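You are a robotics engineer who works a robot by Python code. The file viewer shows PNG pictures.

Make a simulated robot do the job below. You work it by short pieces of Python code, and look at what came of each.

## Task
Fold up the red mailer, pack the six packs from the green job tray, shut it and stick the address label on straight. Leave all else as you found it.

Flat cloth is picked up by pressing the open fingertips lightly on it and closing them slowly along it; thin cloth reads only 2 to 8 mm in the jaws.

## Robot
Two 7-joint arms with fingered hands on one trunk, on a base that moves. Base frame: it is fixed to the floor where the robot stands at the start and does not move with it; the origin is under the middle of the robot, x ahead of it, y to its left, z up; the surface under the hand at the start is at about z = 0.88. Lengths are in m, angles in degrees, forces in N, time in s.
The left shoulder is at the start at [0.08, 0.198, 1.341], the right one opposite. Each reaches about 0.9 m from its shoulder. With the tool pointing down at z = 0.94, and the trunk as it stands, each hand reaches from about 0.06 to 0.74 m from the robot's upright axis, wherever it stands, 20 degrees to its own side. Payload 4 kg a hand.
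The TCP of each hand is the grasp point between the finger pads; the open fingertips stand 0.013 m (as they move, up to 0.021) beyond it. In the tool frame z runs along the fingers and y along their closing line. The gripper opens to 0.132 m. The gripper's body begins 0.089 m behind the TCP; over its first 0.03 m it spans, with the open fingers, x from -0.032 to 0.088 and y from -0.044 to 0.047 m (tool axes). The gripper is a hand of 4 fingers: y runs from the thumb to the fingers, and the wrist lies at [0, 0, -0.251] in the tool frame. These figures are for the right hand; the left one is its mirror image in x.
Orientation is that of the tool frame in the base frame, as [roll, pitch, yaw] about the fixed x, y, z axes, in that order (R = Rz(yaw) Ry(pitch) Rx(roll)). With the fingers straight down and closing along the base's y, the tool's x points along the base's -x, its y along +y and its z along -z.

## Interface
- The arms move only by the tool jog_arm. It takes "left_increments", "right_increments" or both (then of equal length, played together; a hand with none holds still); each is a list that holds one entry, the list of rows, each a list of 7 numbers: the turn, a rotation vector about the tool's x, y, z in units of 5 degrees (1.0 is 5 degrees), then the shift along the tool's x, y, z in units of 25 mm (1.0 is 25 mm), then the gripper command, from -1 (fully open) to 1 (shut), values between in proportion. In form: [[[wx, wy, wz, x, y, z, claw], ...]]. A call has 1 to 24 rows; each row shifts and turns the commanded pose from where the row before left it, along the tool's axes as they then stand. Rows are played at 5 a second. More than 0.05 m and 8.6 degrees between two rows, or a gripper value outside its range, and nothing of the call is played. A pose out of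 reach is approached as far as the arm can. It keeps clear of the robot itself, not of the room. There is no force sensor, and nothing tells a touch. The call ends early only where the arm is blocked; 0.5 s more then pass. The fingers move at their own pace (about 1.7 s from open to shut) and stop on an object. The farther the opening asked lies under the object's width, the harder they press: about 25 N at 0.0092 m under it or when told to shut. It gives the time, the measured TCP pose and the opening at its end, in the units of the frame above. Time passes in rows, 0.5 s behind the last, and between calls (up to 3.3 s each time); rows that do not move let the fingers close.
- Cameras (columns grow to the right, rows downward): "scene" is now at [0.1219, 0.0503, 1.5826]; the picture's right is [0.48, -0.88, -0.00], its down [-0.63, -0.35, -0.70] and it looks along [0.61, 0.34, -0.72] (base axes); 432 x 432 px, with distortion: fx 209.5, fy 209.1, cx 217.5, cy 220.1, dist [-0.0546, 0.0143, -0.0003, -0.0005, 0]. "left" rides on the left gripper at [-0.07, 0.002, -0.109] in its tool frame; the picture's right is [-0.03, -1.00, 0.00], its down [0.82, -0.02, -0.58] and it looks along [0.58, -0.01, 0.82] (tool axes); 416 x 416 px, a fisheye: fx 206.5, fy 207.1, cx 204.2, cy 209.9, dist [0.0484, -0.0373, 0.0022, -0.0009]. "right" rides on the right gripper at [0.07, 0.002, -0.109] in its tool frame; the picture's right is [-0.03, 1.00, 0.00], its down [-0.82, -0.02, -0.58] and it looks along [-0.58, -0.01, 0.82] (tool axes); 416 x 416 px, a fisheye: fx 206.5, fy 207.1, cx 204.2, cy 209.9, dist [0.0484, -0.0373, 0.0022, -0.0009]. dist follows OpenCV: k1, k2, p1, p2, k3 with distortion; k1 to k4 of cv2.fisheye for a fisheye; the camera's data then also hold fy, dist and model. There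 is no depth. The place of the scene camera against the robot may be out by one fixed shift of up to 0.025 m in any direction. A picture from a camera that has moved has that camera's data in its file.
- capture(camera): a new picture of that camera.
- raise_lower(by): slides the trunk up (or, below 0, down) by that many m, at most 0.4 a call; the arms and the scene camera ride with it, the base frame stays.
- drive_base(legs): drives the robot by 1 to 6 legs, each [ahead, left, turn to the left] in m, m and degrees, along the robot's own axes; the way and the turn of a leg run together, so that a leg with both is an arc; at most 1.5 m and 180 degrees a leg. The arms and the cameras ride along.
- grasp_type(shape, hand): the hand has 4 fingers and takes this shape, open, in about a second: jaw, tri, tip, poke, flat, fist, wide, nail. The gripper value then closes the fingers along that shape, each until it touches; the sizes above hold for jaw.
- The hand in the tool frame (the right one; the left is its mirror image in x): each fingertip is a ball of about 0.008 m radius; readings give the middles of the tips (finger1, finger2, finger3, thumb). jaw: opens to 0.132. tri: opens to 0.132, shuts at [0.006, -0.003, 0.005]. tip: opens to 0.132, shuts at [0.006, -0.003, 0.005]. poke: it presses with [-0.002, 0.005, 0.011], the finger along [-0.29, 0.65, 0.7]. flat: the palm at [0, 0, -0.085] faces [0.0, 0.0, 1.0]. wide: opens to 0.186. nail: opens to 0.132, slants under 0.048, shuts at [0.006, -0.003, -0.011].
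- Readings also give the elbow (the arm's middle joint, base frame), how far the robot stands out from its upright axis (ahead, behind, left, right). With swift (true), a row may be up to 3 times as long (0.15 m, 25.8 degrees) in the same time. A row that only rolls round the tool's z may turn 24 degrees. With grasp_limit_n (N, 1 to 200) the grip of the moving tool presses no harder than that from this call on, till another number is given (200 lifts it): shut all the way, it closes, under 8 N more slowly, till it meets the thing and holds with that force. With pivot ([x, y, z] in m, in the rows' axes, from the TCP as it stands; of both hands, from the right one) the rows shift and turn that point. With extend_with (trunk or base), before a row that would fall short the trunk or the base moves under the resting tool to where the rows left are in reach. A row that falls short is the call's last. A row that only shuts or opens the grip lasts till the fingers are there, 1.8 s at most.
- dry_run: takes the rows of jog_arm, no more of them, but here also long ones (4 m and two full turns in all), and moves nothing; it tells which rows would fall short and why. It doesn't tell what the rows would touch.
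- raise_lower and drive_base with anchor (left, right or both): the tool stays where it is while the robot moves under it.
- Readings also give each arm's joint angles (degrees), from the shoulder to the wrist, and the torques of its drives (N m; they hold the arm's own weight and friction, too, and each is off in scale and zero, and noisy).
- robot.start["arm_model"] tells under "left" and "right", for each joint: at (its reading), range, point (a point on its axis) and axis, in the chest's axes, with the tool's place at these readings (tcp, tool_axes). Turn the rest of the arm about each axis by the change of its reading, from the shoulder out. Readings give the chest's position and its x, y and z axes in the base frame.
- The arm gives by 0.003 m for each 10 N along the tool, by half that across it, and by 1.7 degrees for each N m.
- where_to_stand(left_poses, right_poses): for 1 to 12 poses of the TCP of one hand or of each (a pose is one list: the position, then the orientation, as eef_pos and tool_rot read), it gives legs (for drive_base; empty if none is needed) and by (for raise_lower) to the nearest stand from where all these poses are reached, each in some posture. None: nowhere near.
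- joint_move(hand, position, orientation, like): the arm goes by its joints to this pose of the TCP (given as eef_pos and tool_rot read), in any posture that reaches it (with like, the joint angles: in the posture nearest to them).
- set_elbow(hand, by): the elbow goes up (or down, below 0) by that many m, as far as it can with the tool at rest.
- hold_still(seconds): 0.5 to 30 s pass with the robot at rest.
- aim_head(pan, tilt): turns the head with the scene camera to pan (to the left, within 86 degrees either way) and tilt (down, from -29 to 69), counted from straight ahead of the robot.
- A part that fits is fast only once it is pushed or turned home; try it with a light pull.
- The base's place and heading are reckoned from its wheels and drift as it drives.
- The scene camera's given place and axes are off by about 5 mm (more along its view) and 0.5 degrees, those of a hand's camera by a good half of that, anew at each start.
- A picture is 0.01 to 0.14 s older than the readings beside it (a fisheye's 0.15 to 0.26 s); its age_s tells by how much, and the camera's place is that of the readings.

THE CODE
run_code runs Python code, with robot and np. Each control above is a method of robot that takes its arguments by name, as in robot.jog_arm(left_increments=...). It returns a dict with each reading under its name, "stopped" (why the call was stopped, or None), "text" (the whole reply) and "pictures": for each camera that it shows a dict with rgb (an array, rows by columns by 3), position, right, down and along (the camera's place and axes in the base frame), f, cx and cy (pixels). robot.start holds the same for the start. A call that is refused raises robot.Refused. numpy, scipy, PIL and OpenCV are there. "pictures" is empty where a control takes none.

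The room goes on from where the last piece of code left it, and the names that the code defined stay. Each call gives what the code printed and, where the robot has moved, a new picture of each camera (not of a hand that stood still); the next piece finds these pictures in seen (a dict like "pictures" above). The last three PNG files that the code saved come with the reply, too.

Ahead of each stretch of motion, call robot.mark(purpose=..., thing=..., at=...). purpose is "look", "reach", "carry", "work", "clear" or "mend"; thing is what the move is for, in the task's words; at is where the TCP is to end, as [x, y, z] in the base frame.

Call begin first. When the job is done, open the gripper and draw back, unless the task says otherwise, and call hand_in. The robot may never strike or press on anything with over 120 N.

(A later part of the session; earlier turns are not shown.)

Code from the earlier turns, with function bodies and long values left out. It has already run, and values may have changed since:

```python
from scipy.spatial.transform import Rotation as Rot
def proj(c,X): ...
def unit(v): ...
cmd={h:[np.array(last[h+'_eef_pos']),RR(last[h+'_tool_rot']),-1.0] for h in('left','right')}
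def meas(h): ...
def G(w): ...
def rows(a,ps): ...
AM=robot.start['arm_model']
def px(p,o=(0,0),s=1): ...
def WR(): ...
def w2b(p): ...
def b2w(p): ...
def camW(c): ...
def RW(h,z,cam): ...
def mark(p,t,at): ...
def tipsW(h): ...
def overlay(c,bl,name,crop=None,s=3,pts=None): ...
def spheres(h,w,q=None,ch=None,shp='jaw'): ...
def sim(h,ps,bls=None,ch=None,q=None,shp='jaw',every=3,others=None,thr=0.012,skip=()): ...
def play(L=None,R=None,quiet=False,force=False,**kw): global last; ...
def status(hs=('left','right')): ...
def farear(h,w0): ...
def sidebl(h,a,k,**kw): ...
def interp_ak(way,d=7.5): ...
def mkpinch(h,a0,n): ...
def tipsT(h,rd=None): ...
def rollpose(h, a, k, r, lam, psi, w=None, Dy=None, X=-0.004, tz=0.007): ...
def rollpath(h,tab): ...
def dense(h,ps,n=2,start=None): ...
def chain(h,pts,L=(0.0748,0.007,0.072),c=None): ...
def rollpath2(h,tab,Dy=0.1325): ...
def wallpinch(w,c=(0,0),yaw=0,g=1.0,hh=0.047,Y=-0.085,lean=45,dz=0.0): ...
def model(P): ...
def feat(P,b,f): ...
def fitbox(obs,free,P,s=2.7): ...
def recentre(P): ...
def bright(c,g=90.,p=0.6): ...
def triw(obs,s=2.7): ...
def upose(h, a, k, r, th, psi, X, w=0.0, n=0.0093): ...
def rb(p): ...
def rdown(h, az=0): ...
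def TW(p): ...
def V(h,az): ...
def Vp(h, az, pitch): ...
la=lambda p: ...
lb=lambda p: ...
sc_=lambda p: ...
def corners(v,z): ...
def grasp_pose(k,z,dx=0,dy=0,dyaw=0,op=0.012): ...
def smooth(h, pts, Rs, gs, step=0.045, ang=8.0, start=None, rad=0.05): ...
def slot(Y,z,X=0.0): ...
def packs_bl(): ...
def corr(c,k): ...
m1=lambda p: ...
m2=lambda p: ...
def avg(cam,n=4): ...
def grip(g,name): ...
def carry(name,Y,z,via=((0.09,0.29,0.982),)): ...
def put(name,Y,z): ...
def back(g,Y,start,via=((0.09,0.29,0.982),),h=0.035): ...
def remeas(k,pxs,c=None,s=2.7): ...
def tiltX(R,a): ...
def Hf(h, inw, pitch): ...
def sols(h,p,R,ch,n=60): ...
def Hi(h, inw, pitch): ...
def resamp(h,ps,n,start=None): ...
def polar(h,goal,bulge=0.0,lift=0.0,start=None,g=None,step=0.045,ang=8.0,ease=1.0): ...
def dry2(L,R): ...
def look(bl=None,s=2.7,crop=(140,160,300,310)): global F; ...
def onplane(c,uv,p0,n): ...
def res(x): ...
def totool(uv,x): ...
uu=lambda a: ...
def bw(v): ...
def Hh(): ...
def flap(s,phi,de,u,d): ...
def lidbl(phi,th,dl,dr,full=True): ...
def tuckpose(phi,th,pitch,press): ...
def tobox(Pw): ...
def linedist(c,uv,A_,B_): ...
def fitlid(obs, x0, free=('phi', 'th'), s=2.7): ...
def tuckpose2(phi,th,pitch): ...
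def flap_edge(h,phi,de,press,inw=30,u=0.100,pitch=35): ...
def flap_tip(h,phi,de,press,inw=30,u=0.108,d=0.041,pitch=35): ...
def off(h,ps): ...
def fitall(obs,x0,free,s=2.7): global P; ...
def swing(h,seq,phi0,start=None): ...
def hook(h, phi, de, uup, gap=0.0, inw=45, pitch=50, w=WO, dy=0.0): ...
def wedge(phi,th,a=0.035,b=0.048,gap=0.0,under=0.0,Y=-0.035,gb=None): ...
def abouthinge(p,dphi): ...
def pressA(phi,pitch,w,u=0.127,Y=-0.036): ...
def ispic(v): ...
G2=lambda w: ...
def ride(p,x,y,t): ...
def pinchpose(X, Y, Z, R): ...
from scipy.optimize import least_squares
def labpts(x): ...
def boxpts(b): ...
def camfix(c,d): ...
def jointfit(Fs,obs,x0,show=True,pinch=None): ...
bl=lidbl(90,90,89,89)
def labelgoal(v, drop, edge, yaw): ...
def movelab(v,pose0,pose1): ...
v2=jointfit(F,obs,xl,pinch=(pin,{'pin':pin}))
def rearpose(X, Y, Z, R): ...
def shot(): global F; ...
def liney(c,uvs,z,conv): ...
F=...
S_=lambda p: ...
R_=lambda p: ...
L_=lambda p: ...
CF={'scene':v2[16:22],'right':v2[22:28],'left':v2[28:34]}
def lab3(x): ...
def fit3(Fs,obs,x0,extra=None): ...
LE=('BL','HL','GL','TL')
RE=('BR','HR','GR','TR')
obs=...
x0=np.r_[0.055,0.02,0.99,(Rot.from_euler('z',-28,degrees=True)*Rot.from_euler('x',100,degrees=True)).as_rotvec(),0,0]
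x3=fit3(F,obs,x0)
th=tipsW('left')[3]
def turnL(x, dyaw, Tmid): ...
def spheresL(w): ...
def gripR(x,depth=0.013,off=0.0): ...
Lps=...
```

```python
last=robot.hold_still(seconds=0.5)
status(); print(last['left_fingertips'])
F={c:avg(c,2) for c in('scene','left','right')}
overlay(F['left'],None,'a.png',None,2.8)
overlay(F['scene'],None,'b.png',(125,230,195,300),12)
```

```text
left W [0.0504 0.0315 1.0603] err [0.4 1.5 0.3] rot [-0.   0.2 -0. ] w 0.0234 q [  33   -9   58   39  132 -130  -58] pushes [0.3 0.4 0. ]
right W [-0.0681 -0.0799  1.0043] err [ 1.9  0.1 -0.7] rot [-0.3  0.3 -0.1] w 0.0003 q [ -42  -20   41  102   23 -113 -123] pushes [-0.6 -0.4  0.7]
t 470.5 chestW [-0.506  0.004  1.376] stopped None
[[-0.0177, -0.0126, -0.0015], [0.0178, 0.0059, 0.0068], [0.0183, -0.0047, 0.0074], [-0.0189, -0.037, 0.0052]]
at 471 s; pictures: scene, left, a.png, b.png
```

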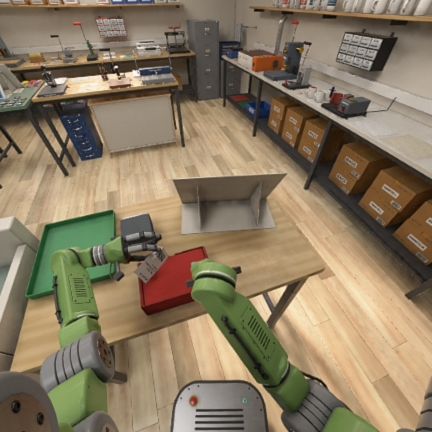

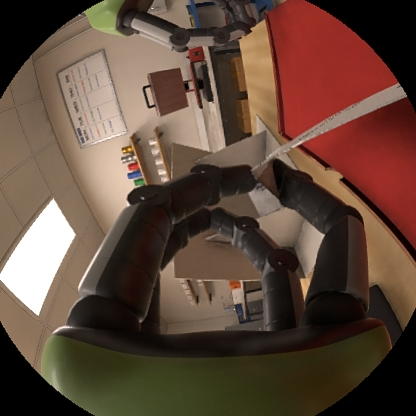

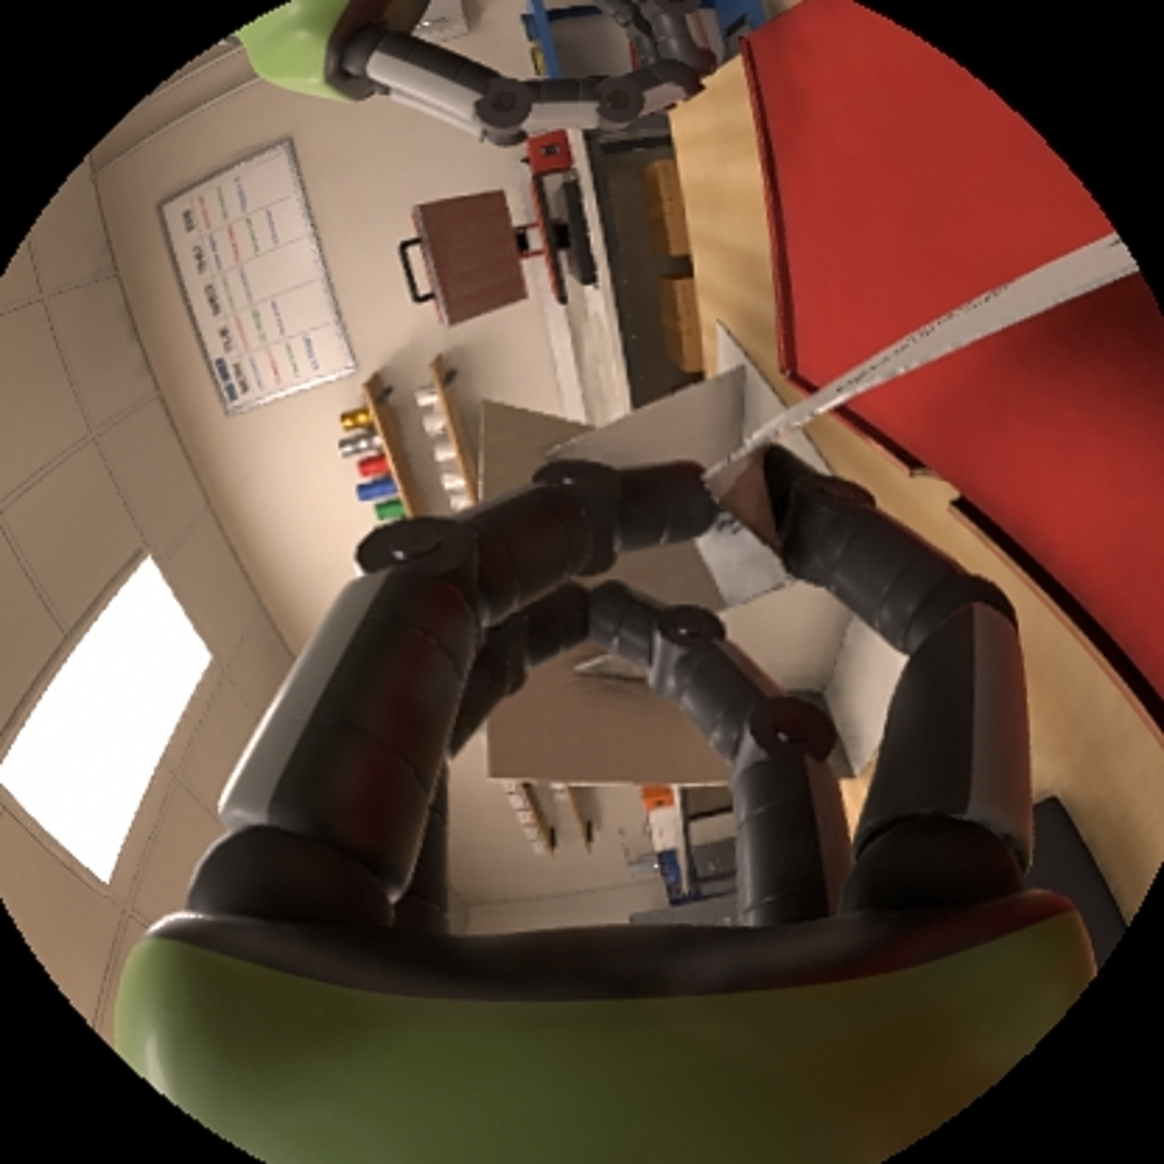

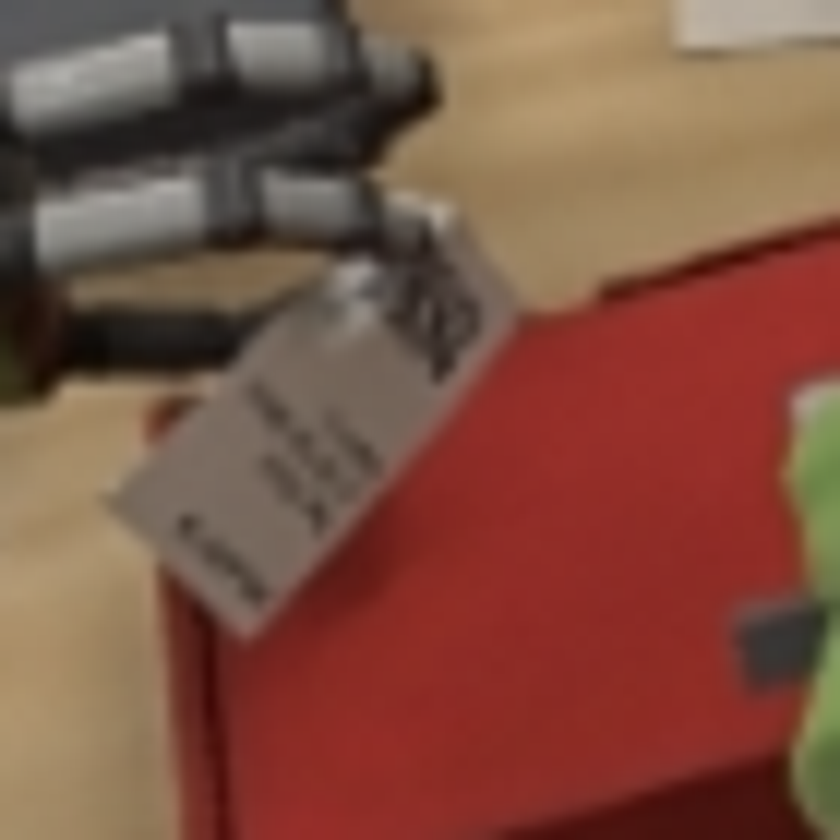

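```python
overlay(bright(F['left'],220,0.7),None,'a.png',(215,130,325,240),10)
overlay(bright(F['right'],220,0.7),None,'b.png',(90,200,220,345),8)
overlay(F['scene'],None,'c.png',(130,240,175,290),20)
```

```text
at 471 s; pictures: a.png, b.png, c.png
```

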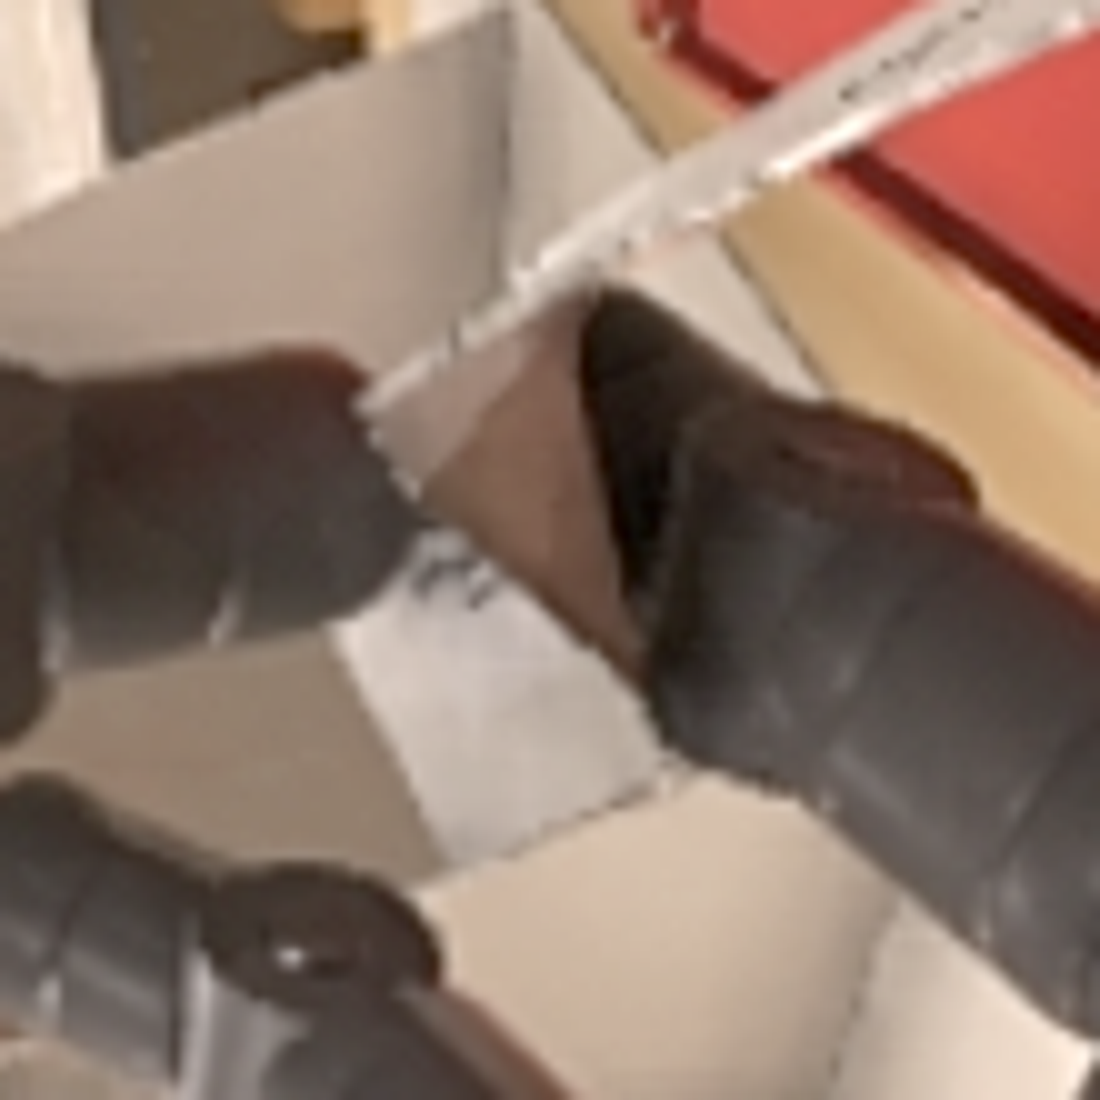

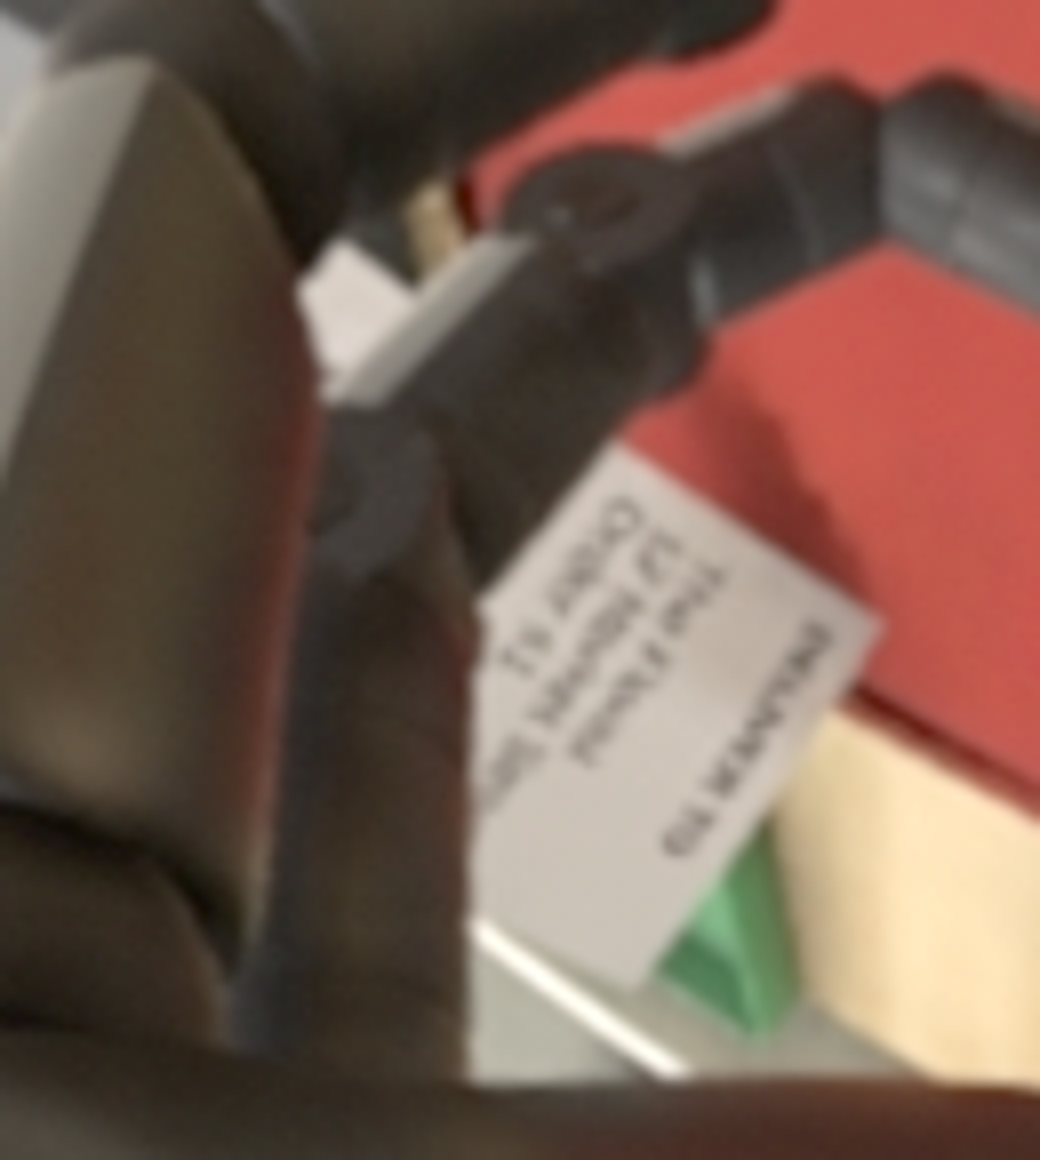

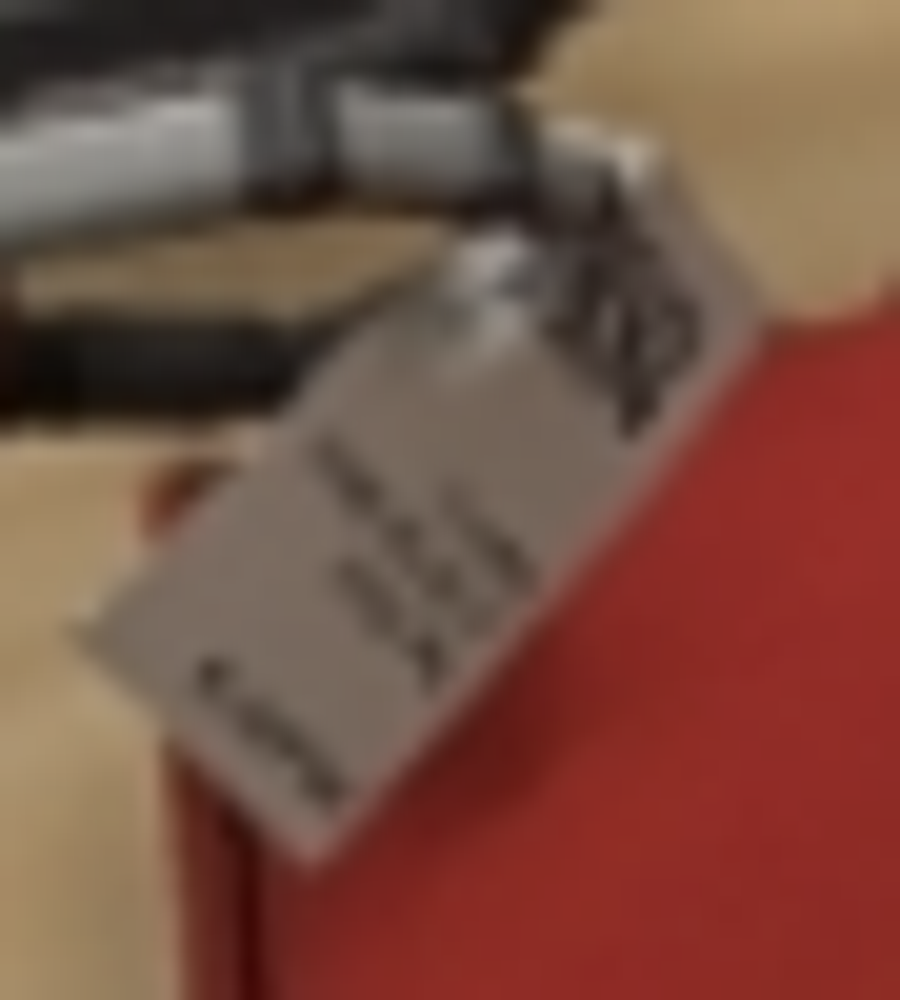

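```python
mark('mend','address label',b2w(cmd['left'][0]))
w=[cmd['left'][0],cmd['left'][1],G(0.05)]
play([w,w,w],None,grasp_limit_n=200)
print(last['left_fingertips'])
F={c:avg(c,2) for c in('scene','left','right')}
overlay(F['left'],None,'a.png',None,2.8)
overlay(F['scene'],None,'b.png',(125,230,195,300),16)
overlay(F['right'],None,'c.png',(100,200,220,335),9)
```

```text
left W [0.0504 0.0315 1.0603] err [0.4 1.5 0.3] rot [-0.   0.2 -0. ] w 0.0497 q [  33   -9   58   39  132 -130  -58] pushes [ 0.1 -0.3  0.2]
t 472.6 chestW [-0.506  0.004  1.376] stopped None
[[-0.0179, 0.0332, 0.0048], [0.0184, 0.0329, 0.0055], [0.0179, -0.0331, 0.0056], [-0.0192, -0.0327, 0.0043]]
at 473 s; pictures: scene, left, a.png, b.png, c.png
```

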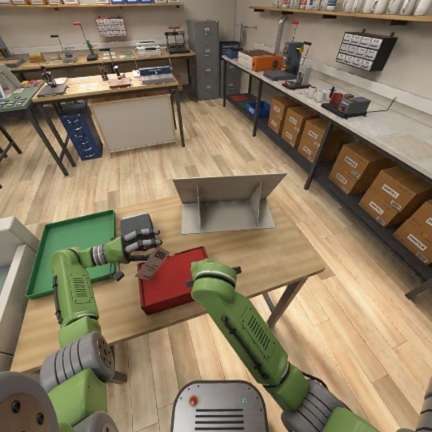

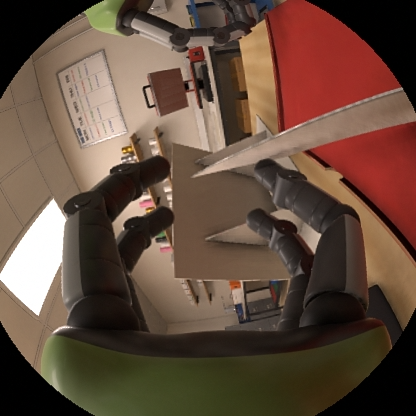

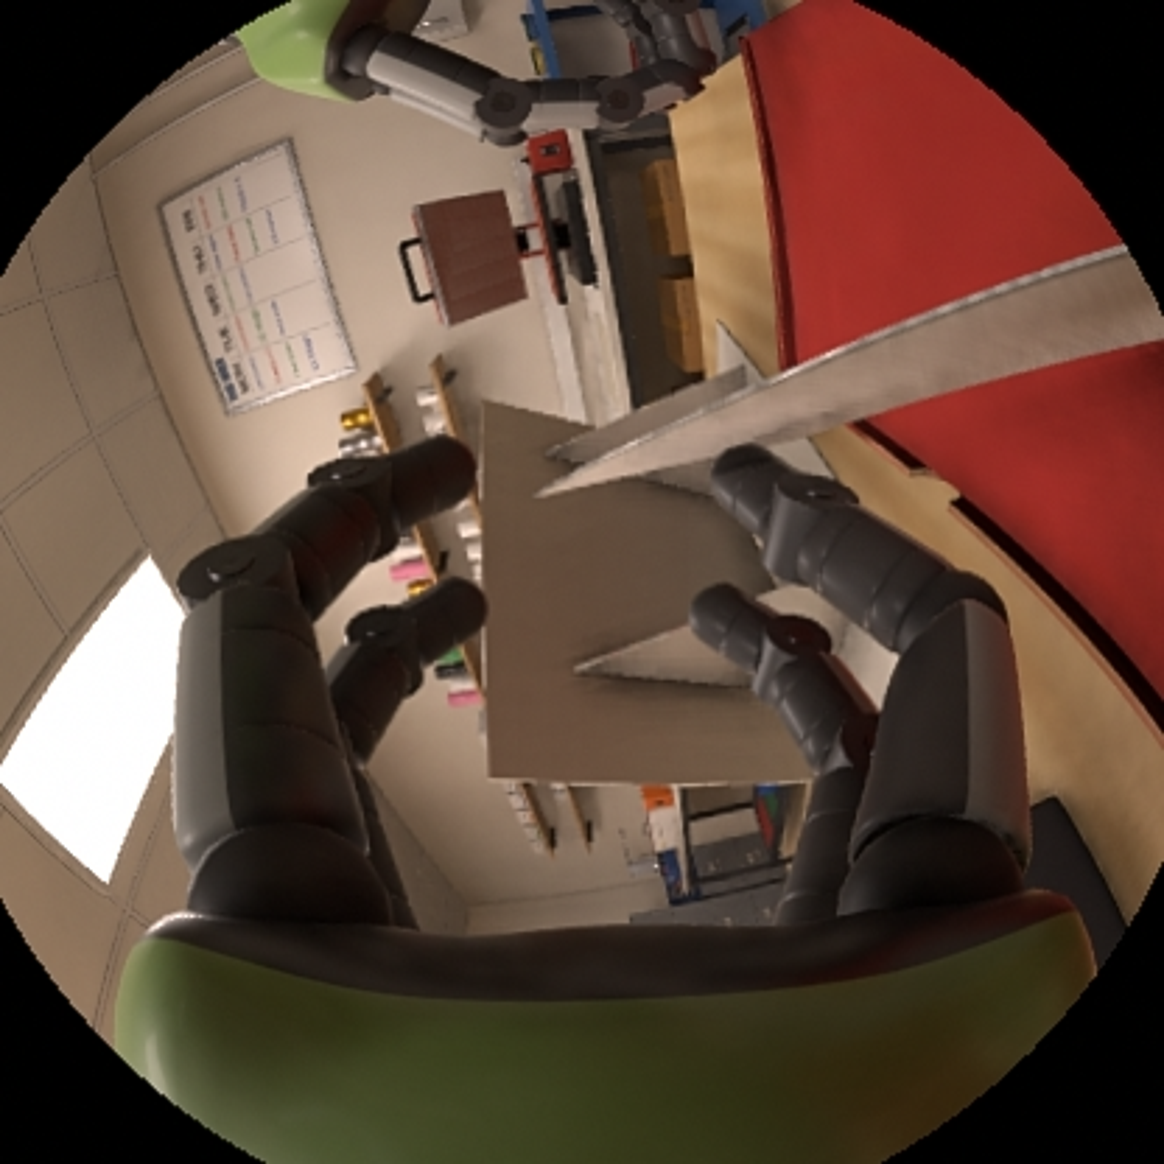

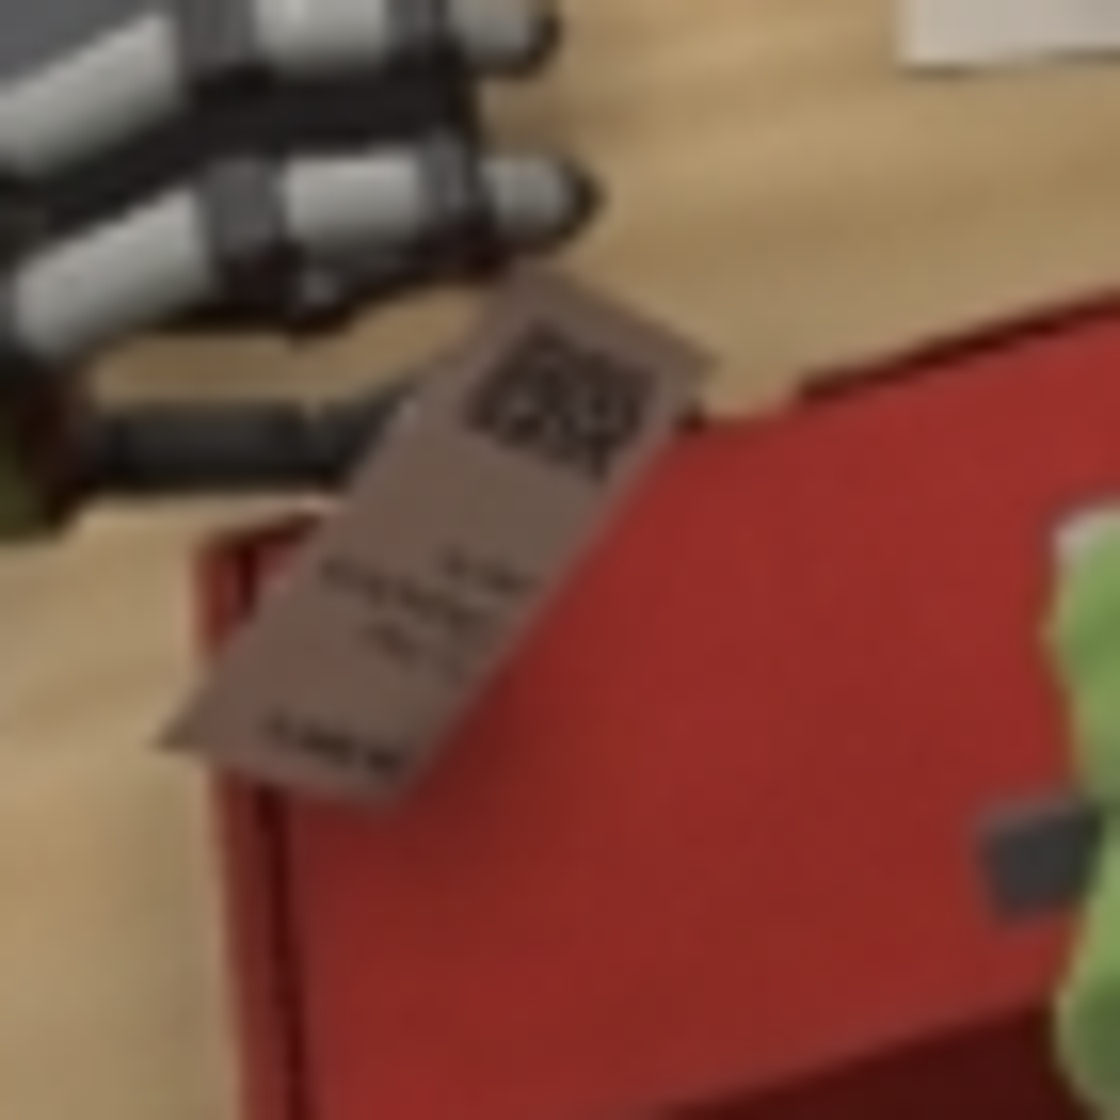

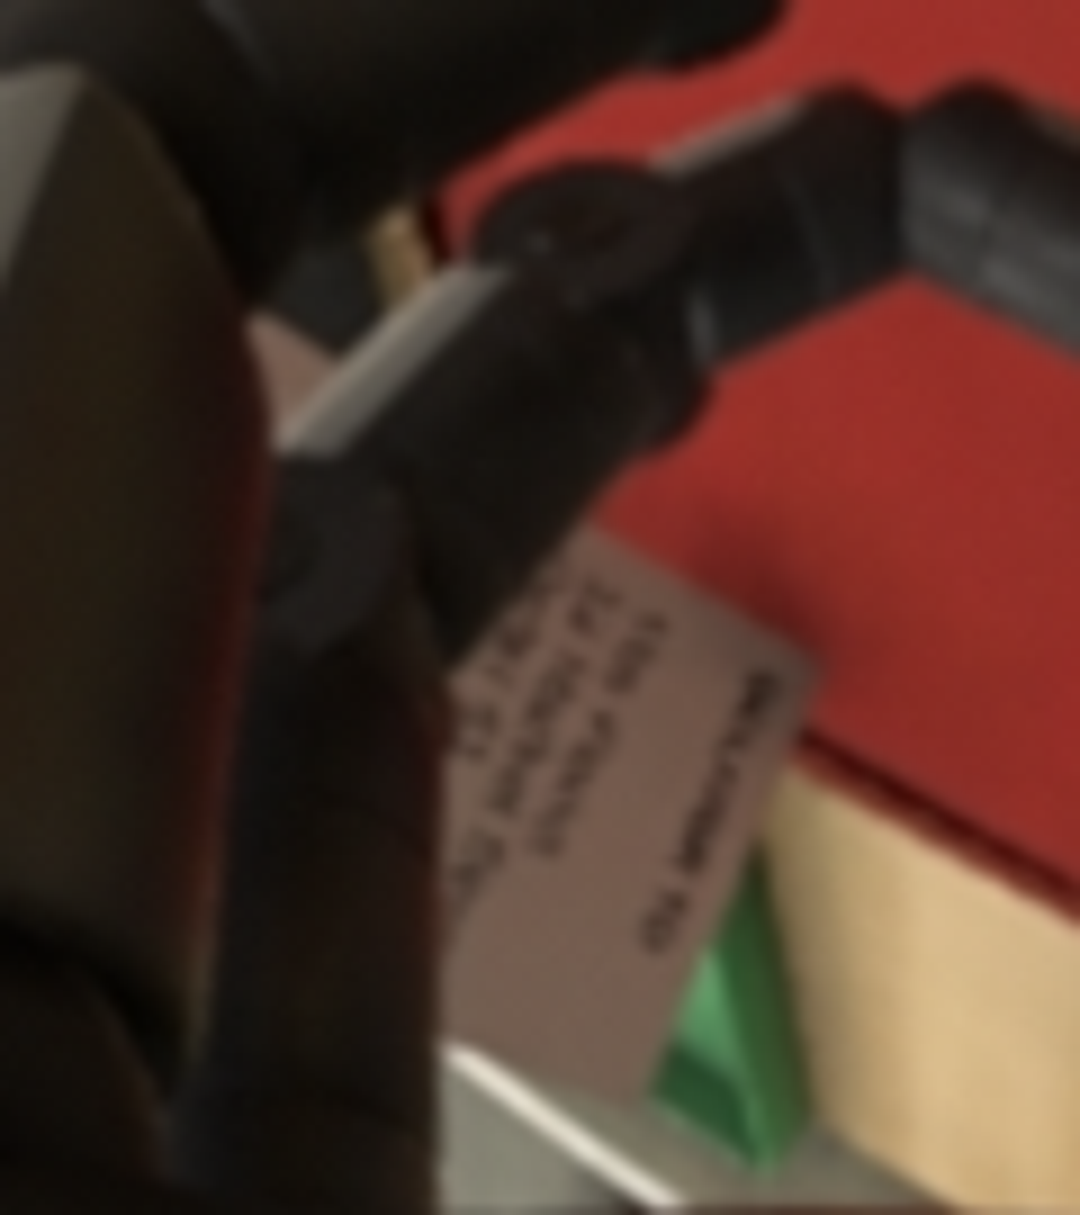

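```python
S_=lambda p:px(p,(125,230),16); R_=lambda p:px(p,(100,200),9); L_=lambda p:px(p,(0,0),2.8)
obs={'scene':[('BR',S_((522,258)),.7),('BL',S_((722,357)),.7),('TR',S_((152,742)),.7),('TL',S_((392,812)),.7),(LE,S_((545,610)),.7),(RE,S_((325,510)),.7)],
'right':[('TL',R_((820,675)),.7),('TR',R_((645,1100)),1),(LE,R_((590,520)),.7),(LE,R_((270,320)),.7),(RE,R_((450,1040)),.7)],
'left':[('BR',L_((535,497)),1),(RE,L_((1125,250)),1),(RE,L_((800,365)),1),(LE,L_((1160,340)),1),(LE,L_((900,405)),1)]}
x0=np.r_[0.045,0.02,1.03,(Rot.from_euler('z',-35,degrees=True)*Rot.from_euler('y',-20,degrees=True)*Rot.from_euler('x',70,degrees=True)).as_rotvec(),0,0]
x3=fit3(F,obs,x0); th=tipsW('left')[3]; print('thumb',np.round(th,4),'in label frame',np.round(Rot.from_rotvec(x3[3:6]).inv().apply(th-x3[:3]),4))
```

```text
cost 10.6 [-0.  -0.   0.1  0.6  0.1  0.6  0.1 -0.  -0.1 -0.9  2.  -1.1 -0.8  1.9
 -0.6 -2.1  0.6 -1.9  0.9  0.1 -0.1  0.8  0.2  0.1  0. ]
hinges [2.3 0.6]
BL [0.0456 0.0019 0.9999]; BR [0.0327 0.0312 1.0697]; HL [0.0257 0.0302 0.9843]; HR [0.0128 0.0596 1.0541]; GL [0.0071 0.0594 0.9686]; GR [-0.0058  0.0887  1.0384]; TL [-0.0112  0.0888  0.9529]; TR [-0.0241  0.1181  1.0227]; 
axis [-0.168  0.382  0.909] end dir [ 0.48  -0.774  0.414] face [-0.861 -0.506  0.053]
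thumb [0.0385 0.0298 1.0241] in label frame [-0.0146 -0.0046 -0.0075]
at 473 s; pictures: none, as the robot has not moved
```

```python
p=b2w(cmd['left'][0]); tg=p+[0.004,-0.004,0.03]
Lps=smooth('left',[tg],[cmd['left'][1]],[None],step=0.0062)
mark('mend','address label',tg)
play(Lps,None)
def shot2():
    global F
    F={c:avg(c,2) for c in('scene','left','right')}
    overlay(F['left'],None,'a.png',None,2.8)
    overlay(F['scene'],None,'b.png',(120,220,200,300),14)
    overlay(F['right'],None,'c.png',(100,200,220,335),9)
shot2()
```

```text
left W [0.0554 0.0274 1.092 ] err [1.4 1.4 2. ] rot [-0.   0.2 -0. ] w 0.0497 q [  32  -10   62   40  132 -129  -54] pushes [-0.2 -1.9 -0.1]
t 474.1 chestW [-0.506  0.004  1.376] stopped None
at 474 s; pictures: scene, left, a.png, b.png, c.png
```

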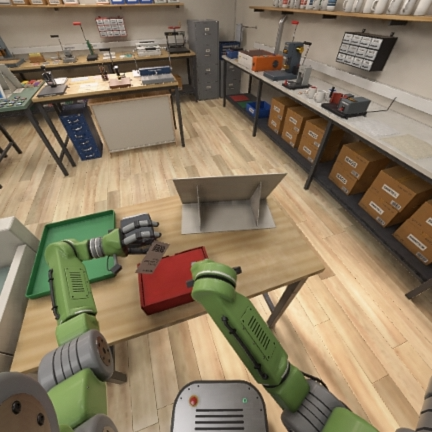

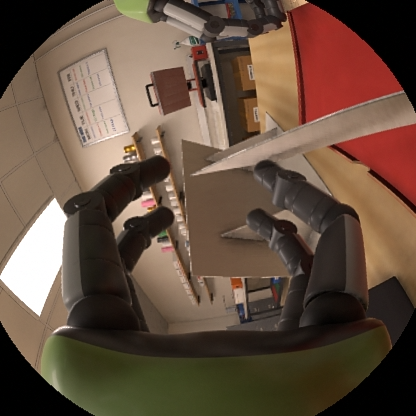

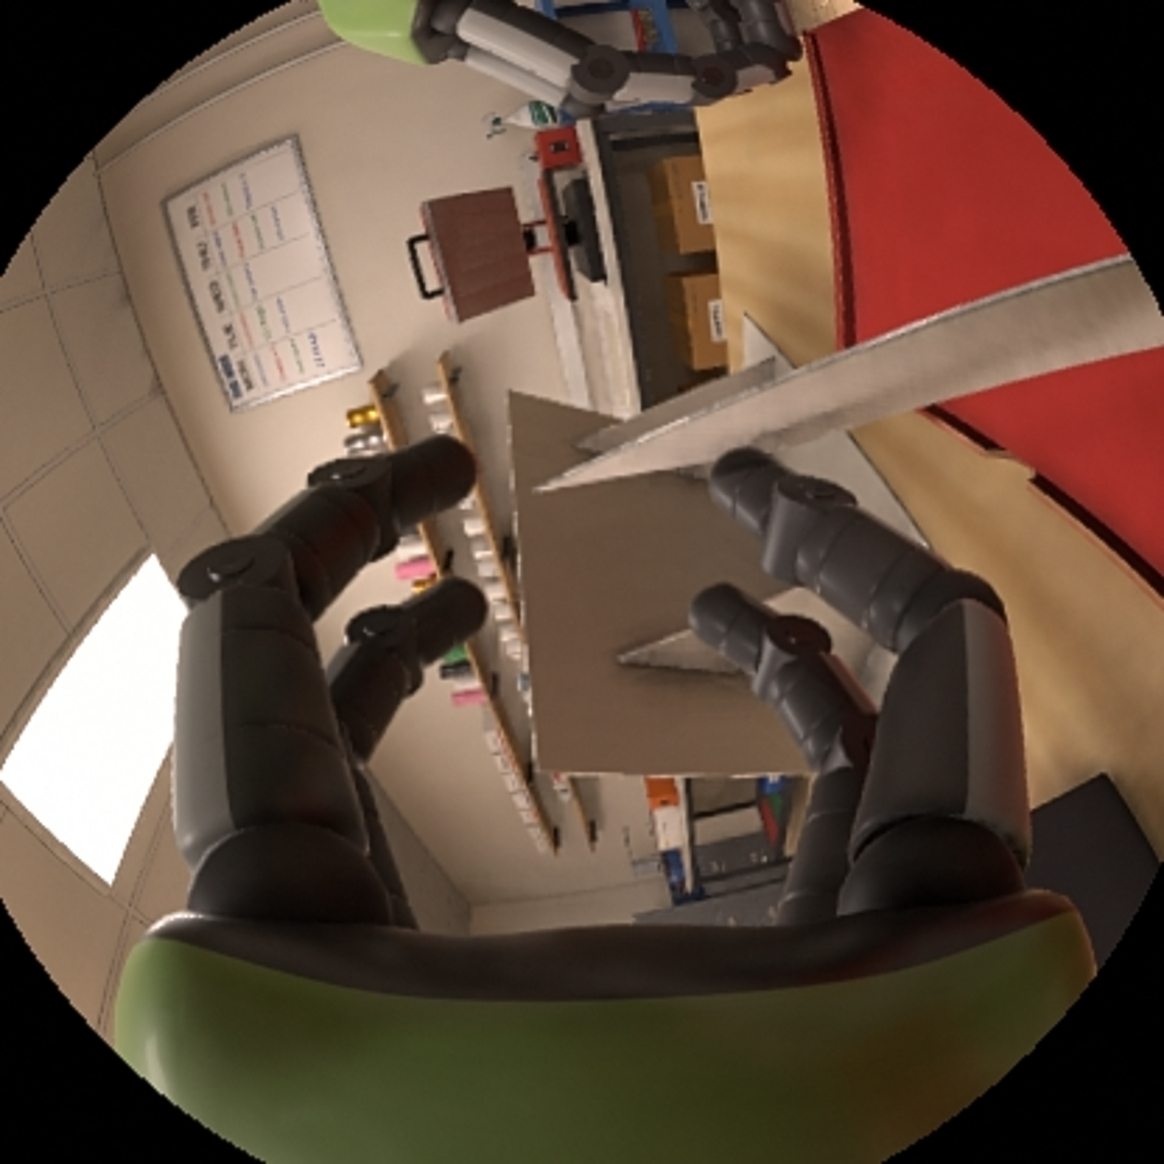

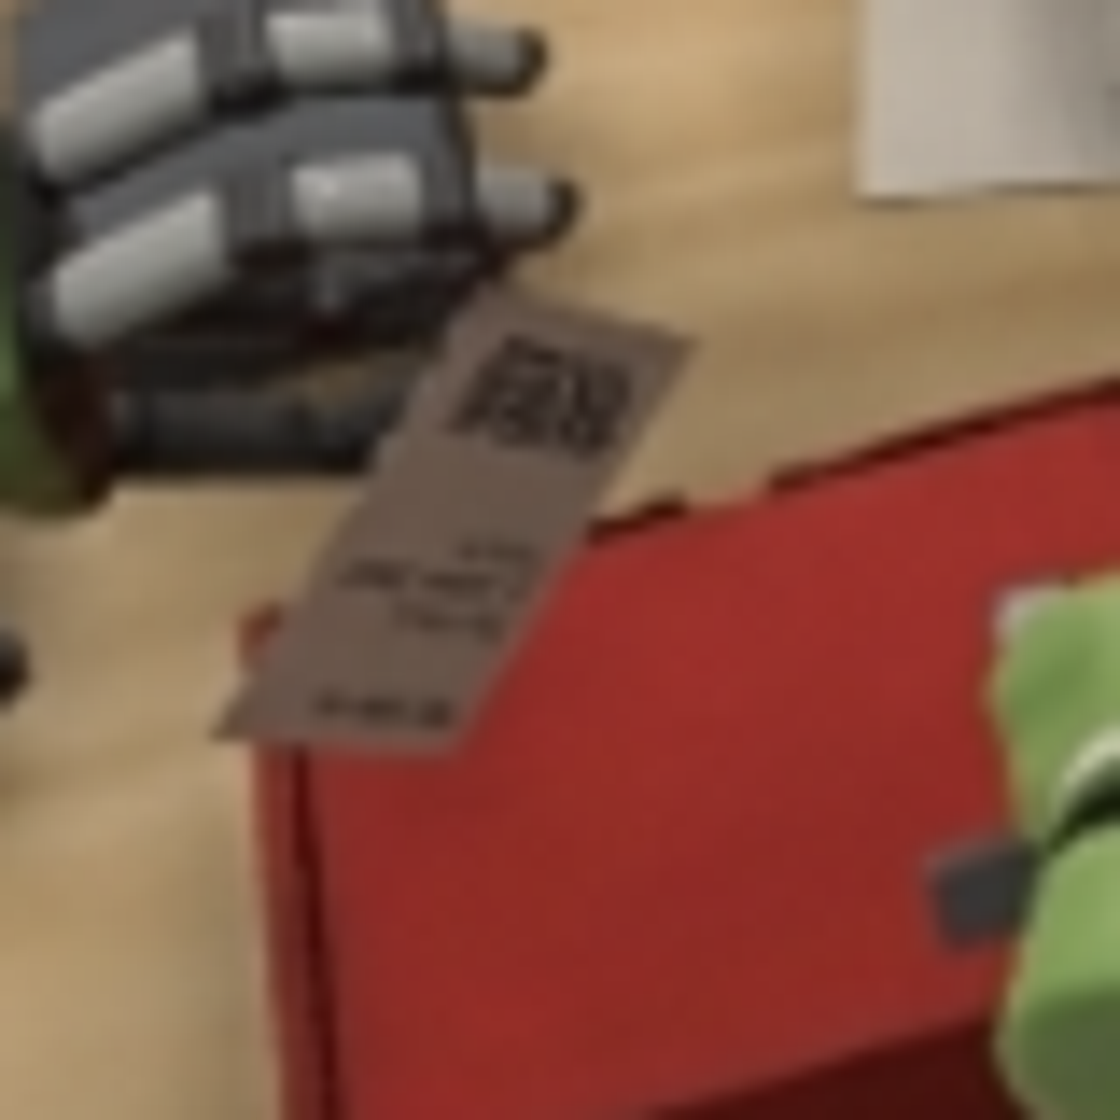

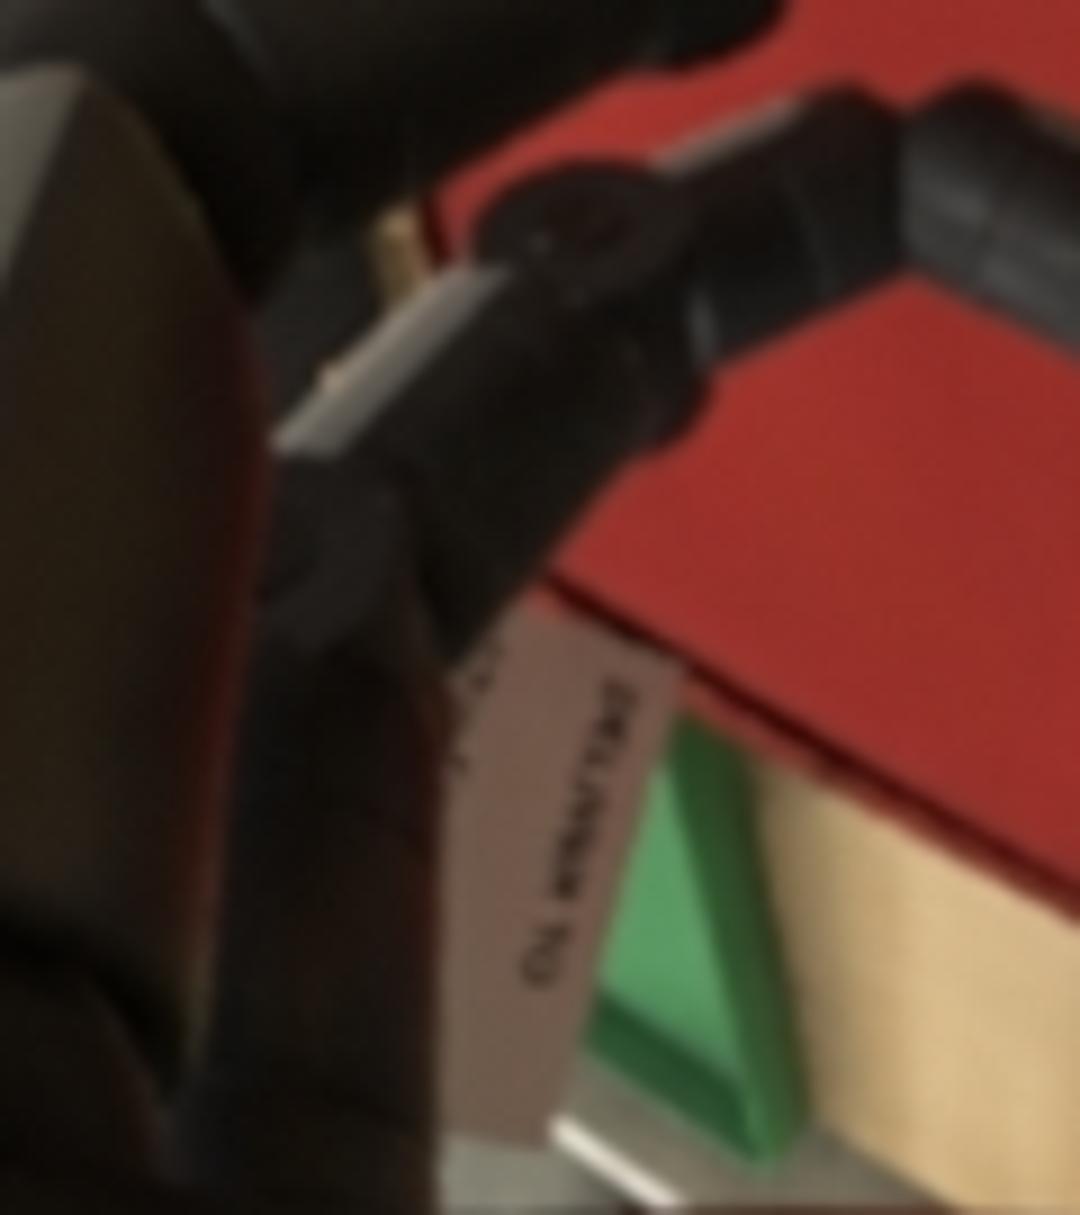

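```python
S_=lambda p:px(p,(120,220),14); R_=lambda p:px(p,(100,200),9); L_=lambda p:px(p,(0,0),2.8)
obs={'scene':[('BR',S_((487,280)),.7),('BL',S_((700,340)),.7),('TR',S_((207,738)),.7),('TL',S_((460,753)),.7),(LE,S_((580,548)),.7),(RE,S_((350,510)),.7)],
'right':[('TL',R_((688,668)),.7),('TR',R_((545,1150)),1),(LE,R_((530,600)),.7),(RE,R_((450,1135)),.7)],
'left':[('BR',L_((535,491)),1),(RE,L_((1130,257)),1),(RE,L_((800,368)),1),(LE,L_((1160,350)),1),(LE,L_((900,412)),1)]}
x0=x3.copy(); x0[:3]+=[0.005,-0.004,0.03]
x3=fit3(F,obs,x0)
pL0,RL0=meas('left'); pL0=b2w(pL0)
def labat(pl,Rl):
    D=WR().inv()*Rl*RL0.inv()*WR(); x=x3.copy(); x[:3]=pl+D.apply(x3[:3]-pL0); x[3:6]=(D*Rot.from_rotvec(x3[3:6])).as_rotvec(); return x
def gripR(x,al=0,side=-1,depth=0.014,off=0.0,lat=0.0):
    Q=lab3(x); e=(Q['TL']+Q['TR'])/2; ax=unit(Q['TR']-Q['TL']); u=unit(Q['GL']-Q['TL']); a=np.radians(al)
    z=u*np.cos(a)+ax*np.sin(a); R=RW('right',z,side*(ax*np.cos(a)-u*np.sin(a)))
    return e+u*depth+ax*lat-z*0.005+np.cross(u,ax)*off,R,z
def sph2(h,w,q=None,ch=None):
    S,N=spheres(h,w,q,ch); s=1 if h=='right' else -1
    return np.r_[S,[np.r_[w[0]+w[1].apply([-0.052*s,0,-0.135]),0.016]]],np.r_[N,['bracket']]
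def gap(A,B):
    d=np.linalg.norm(A[0][:,None,:3]-B[0][None,:,:3],axis=2)-A[0][:,None,3]-B[0][None,:,3]; i,j=np.unravel_index(np.argmin(d),d.shape); return d[i,j],A[1][i],B[1][j]
SL=sph2('left',[w2b(pL0),RL0,G(0.05)])
for side in(-1,1):
    for al in(-25,-12,0,12,25):
        pg,Rg_,z=gripR(x3,al,side); g=[gap(sph2('right',[w2b(pg-z*d),Rg_,G(0.025)]),SL) for d in(0,0.03)]
        print(side,al,[(round(a*1000),b,c) for a,b,c in g])
```

```text
cost 2.5 [ 0.7  0.3 -0.3  0.4  0.9  0.1 -1.4  0.3  0.4 -0.7  0.2 -0.6 -0.   0.4
  0.2 -0.1 -0.3  0.2  0.1 -0.  -0.3  0.   0.1  0. ]
hinges [1.9 0.2]
BL [ 0.0548 -0.0041  1.0333]; BR [0.0348 0.0318 1.0982]; HL [0.0358 0.0218 1.0131]; HR [0.0158 0.0577 1.0779]; GL [0.0178 0.0485 0.9928]; GR [-0.0022  0.0844  1.0577]; TL [-0.      0.0752  0.9725]; TR [-0.0201  0.1111  1.0374]; 
axis [-0.261  0.467  0.845] end dir [ 0.47  -0.703  0.534] face [-0.843 -0.536  0.036]
-1 -25 [(20, np.str_('tip'), np.str_('prox')), (34, np.str_('dist'), np.str_('cam'))]
-1 -12 [(23, np.str_('tip'), np.str_('prox')), (42, np.str_('tip'), np.str_('cam'))]
-1 0 [(26, np.str_('tip'), np.str_('prox')), (49, np.str_('tip'), np.str_('cam'))]
-1 12 [(29, np.str_('tip'), np.str_('prox')), (56, np.str_('tip'), np.str_('cam'))]
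-1 25 [(32, np.str_('tip'), np.str_('mid')), (60, np.str_('tip'), np.str_('mid'))]
1 -25 [(20, np.str_('tip'), np.str_('prox')), (34, np.str_('dist'), np.str_('cam'))]
1 -12 [(23, np.str_('tip'), np.str_('prox')), (42, np.str_('tip'), np.str_('cam'))]
1 0 [(26, np.str_('tip'), np.str_('prox')), (49, np.str_('tip'), np.str_('cam'))]
1 12 [(29, np.str_('tip'), np.str_('prox')), (56, np.str_('tip'), np.str_('cam'))]
1 25 [(32, np.str_('tip'), np.str_('mid')), (60, np.str_('tip'), np.str_('mid'))]
at 474 s; pictures: none, as the robot has not moved
```

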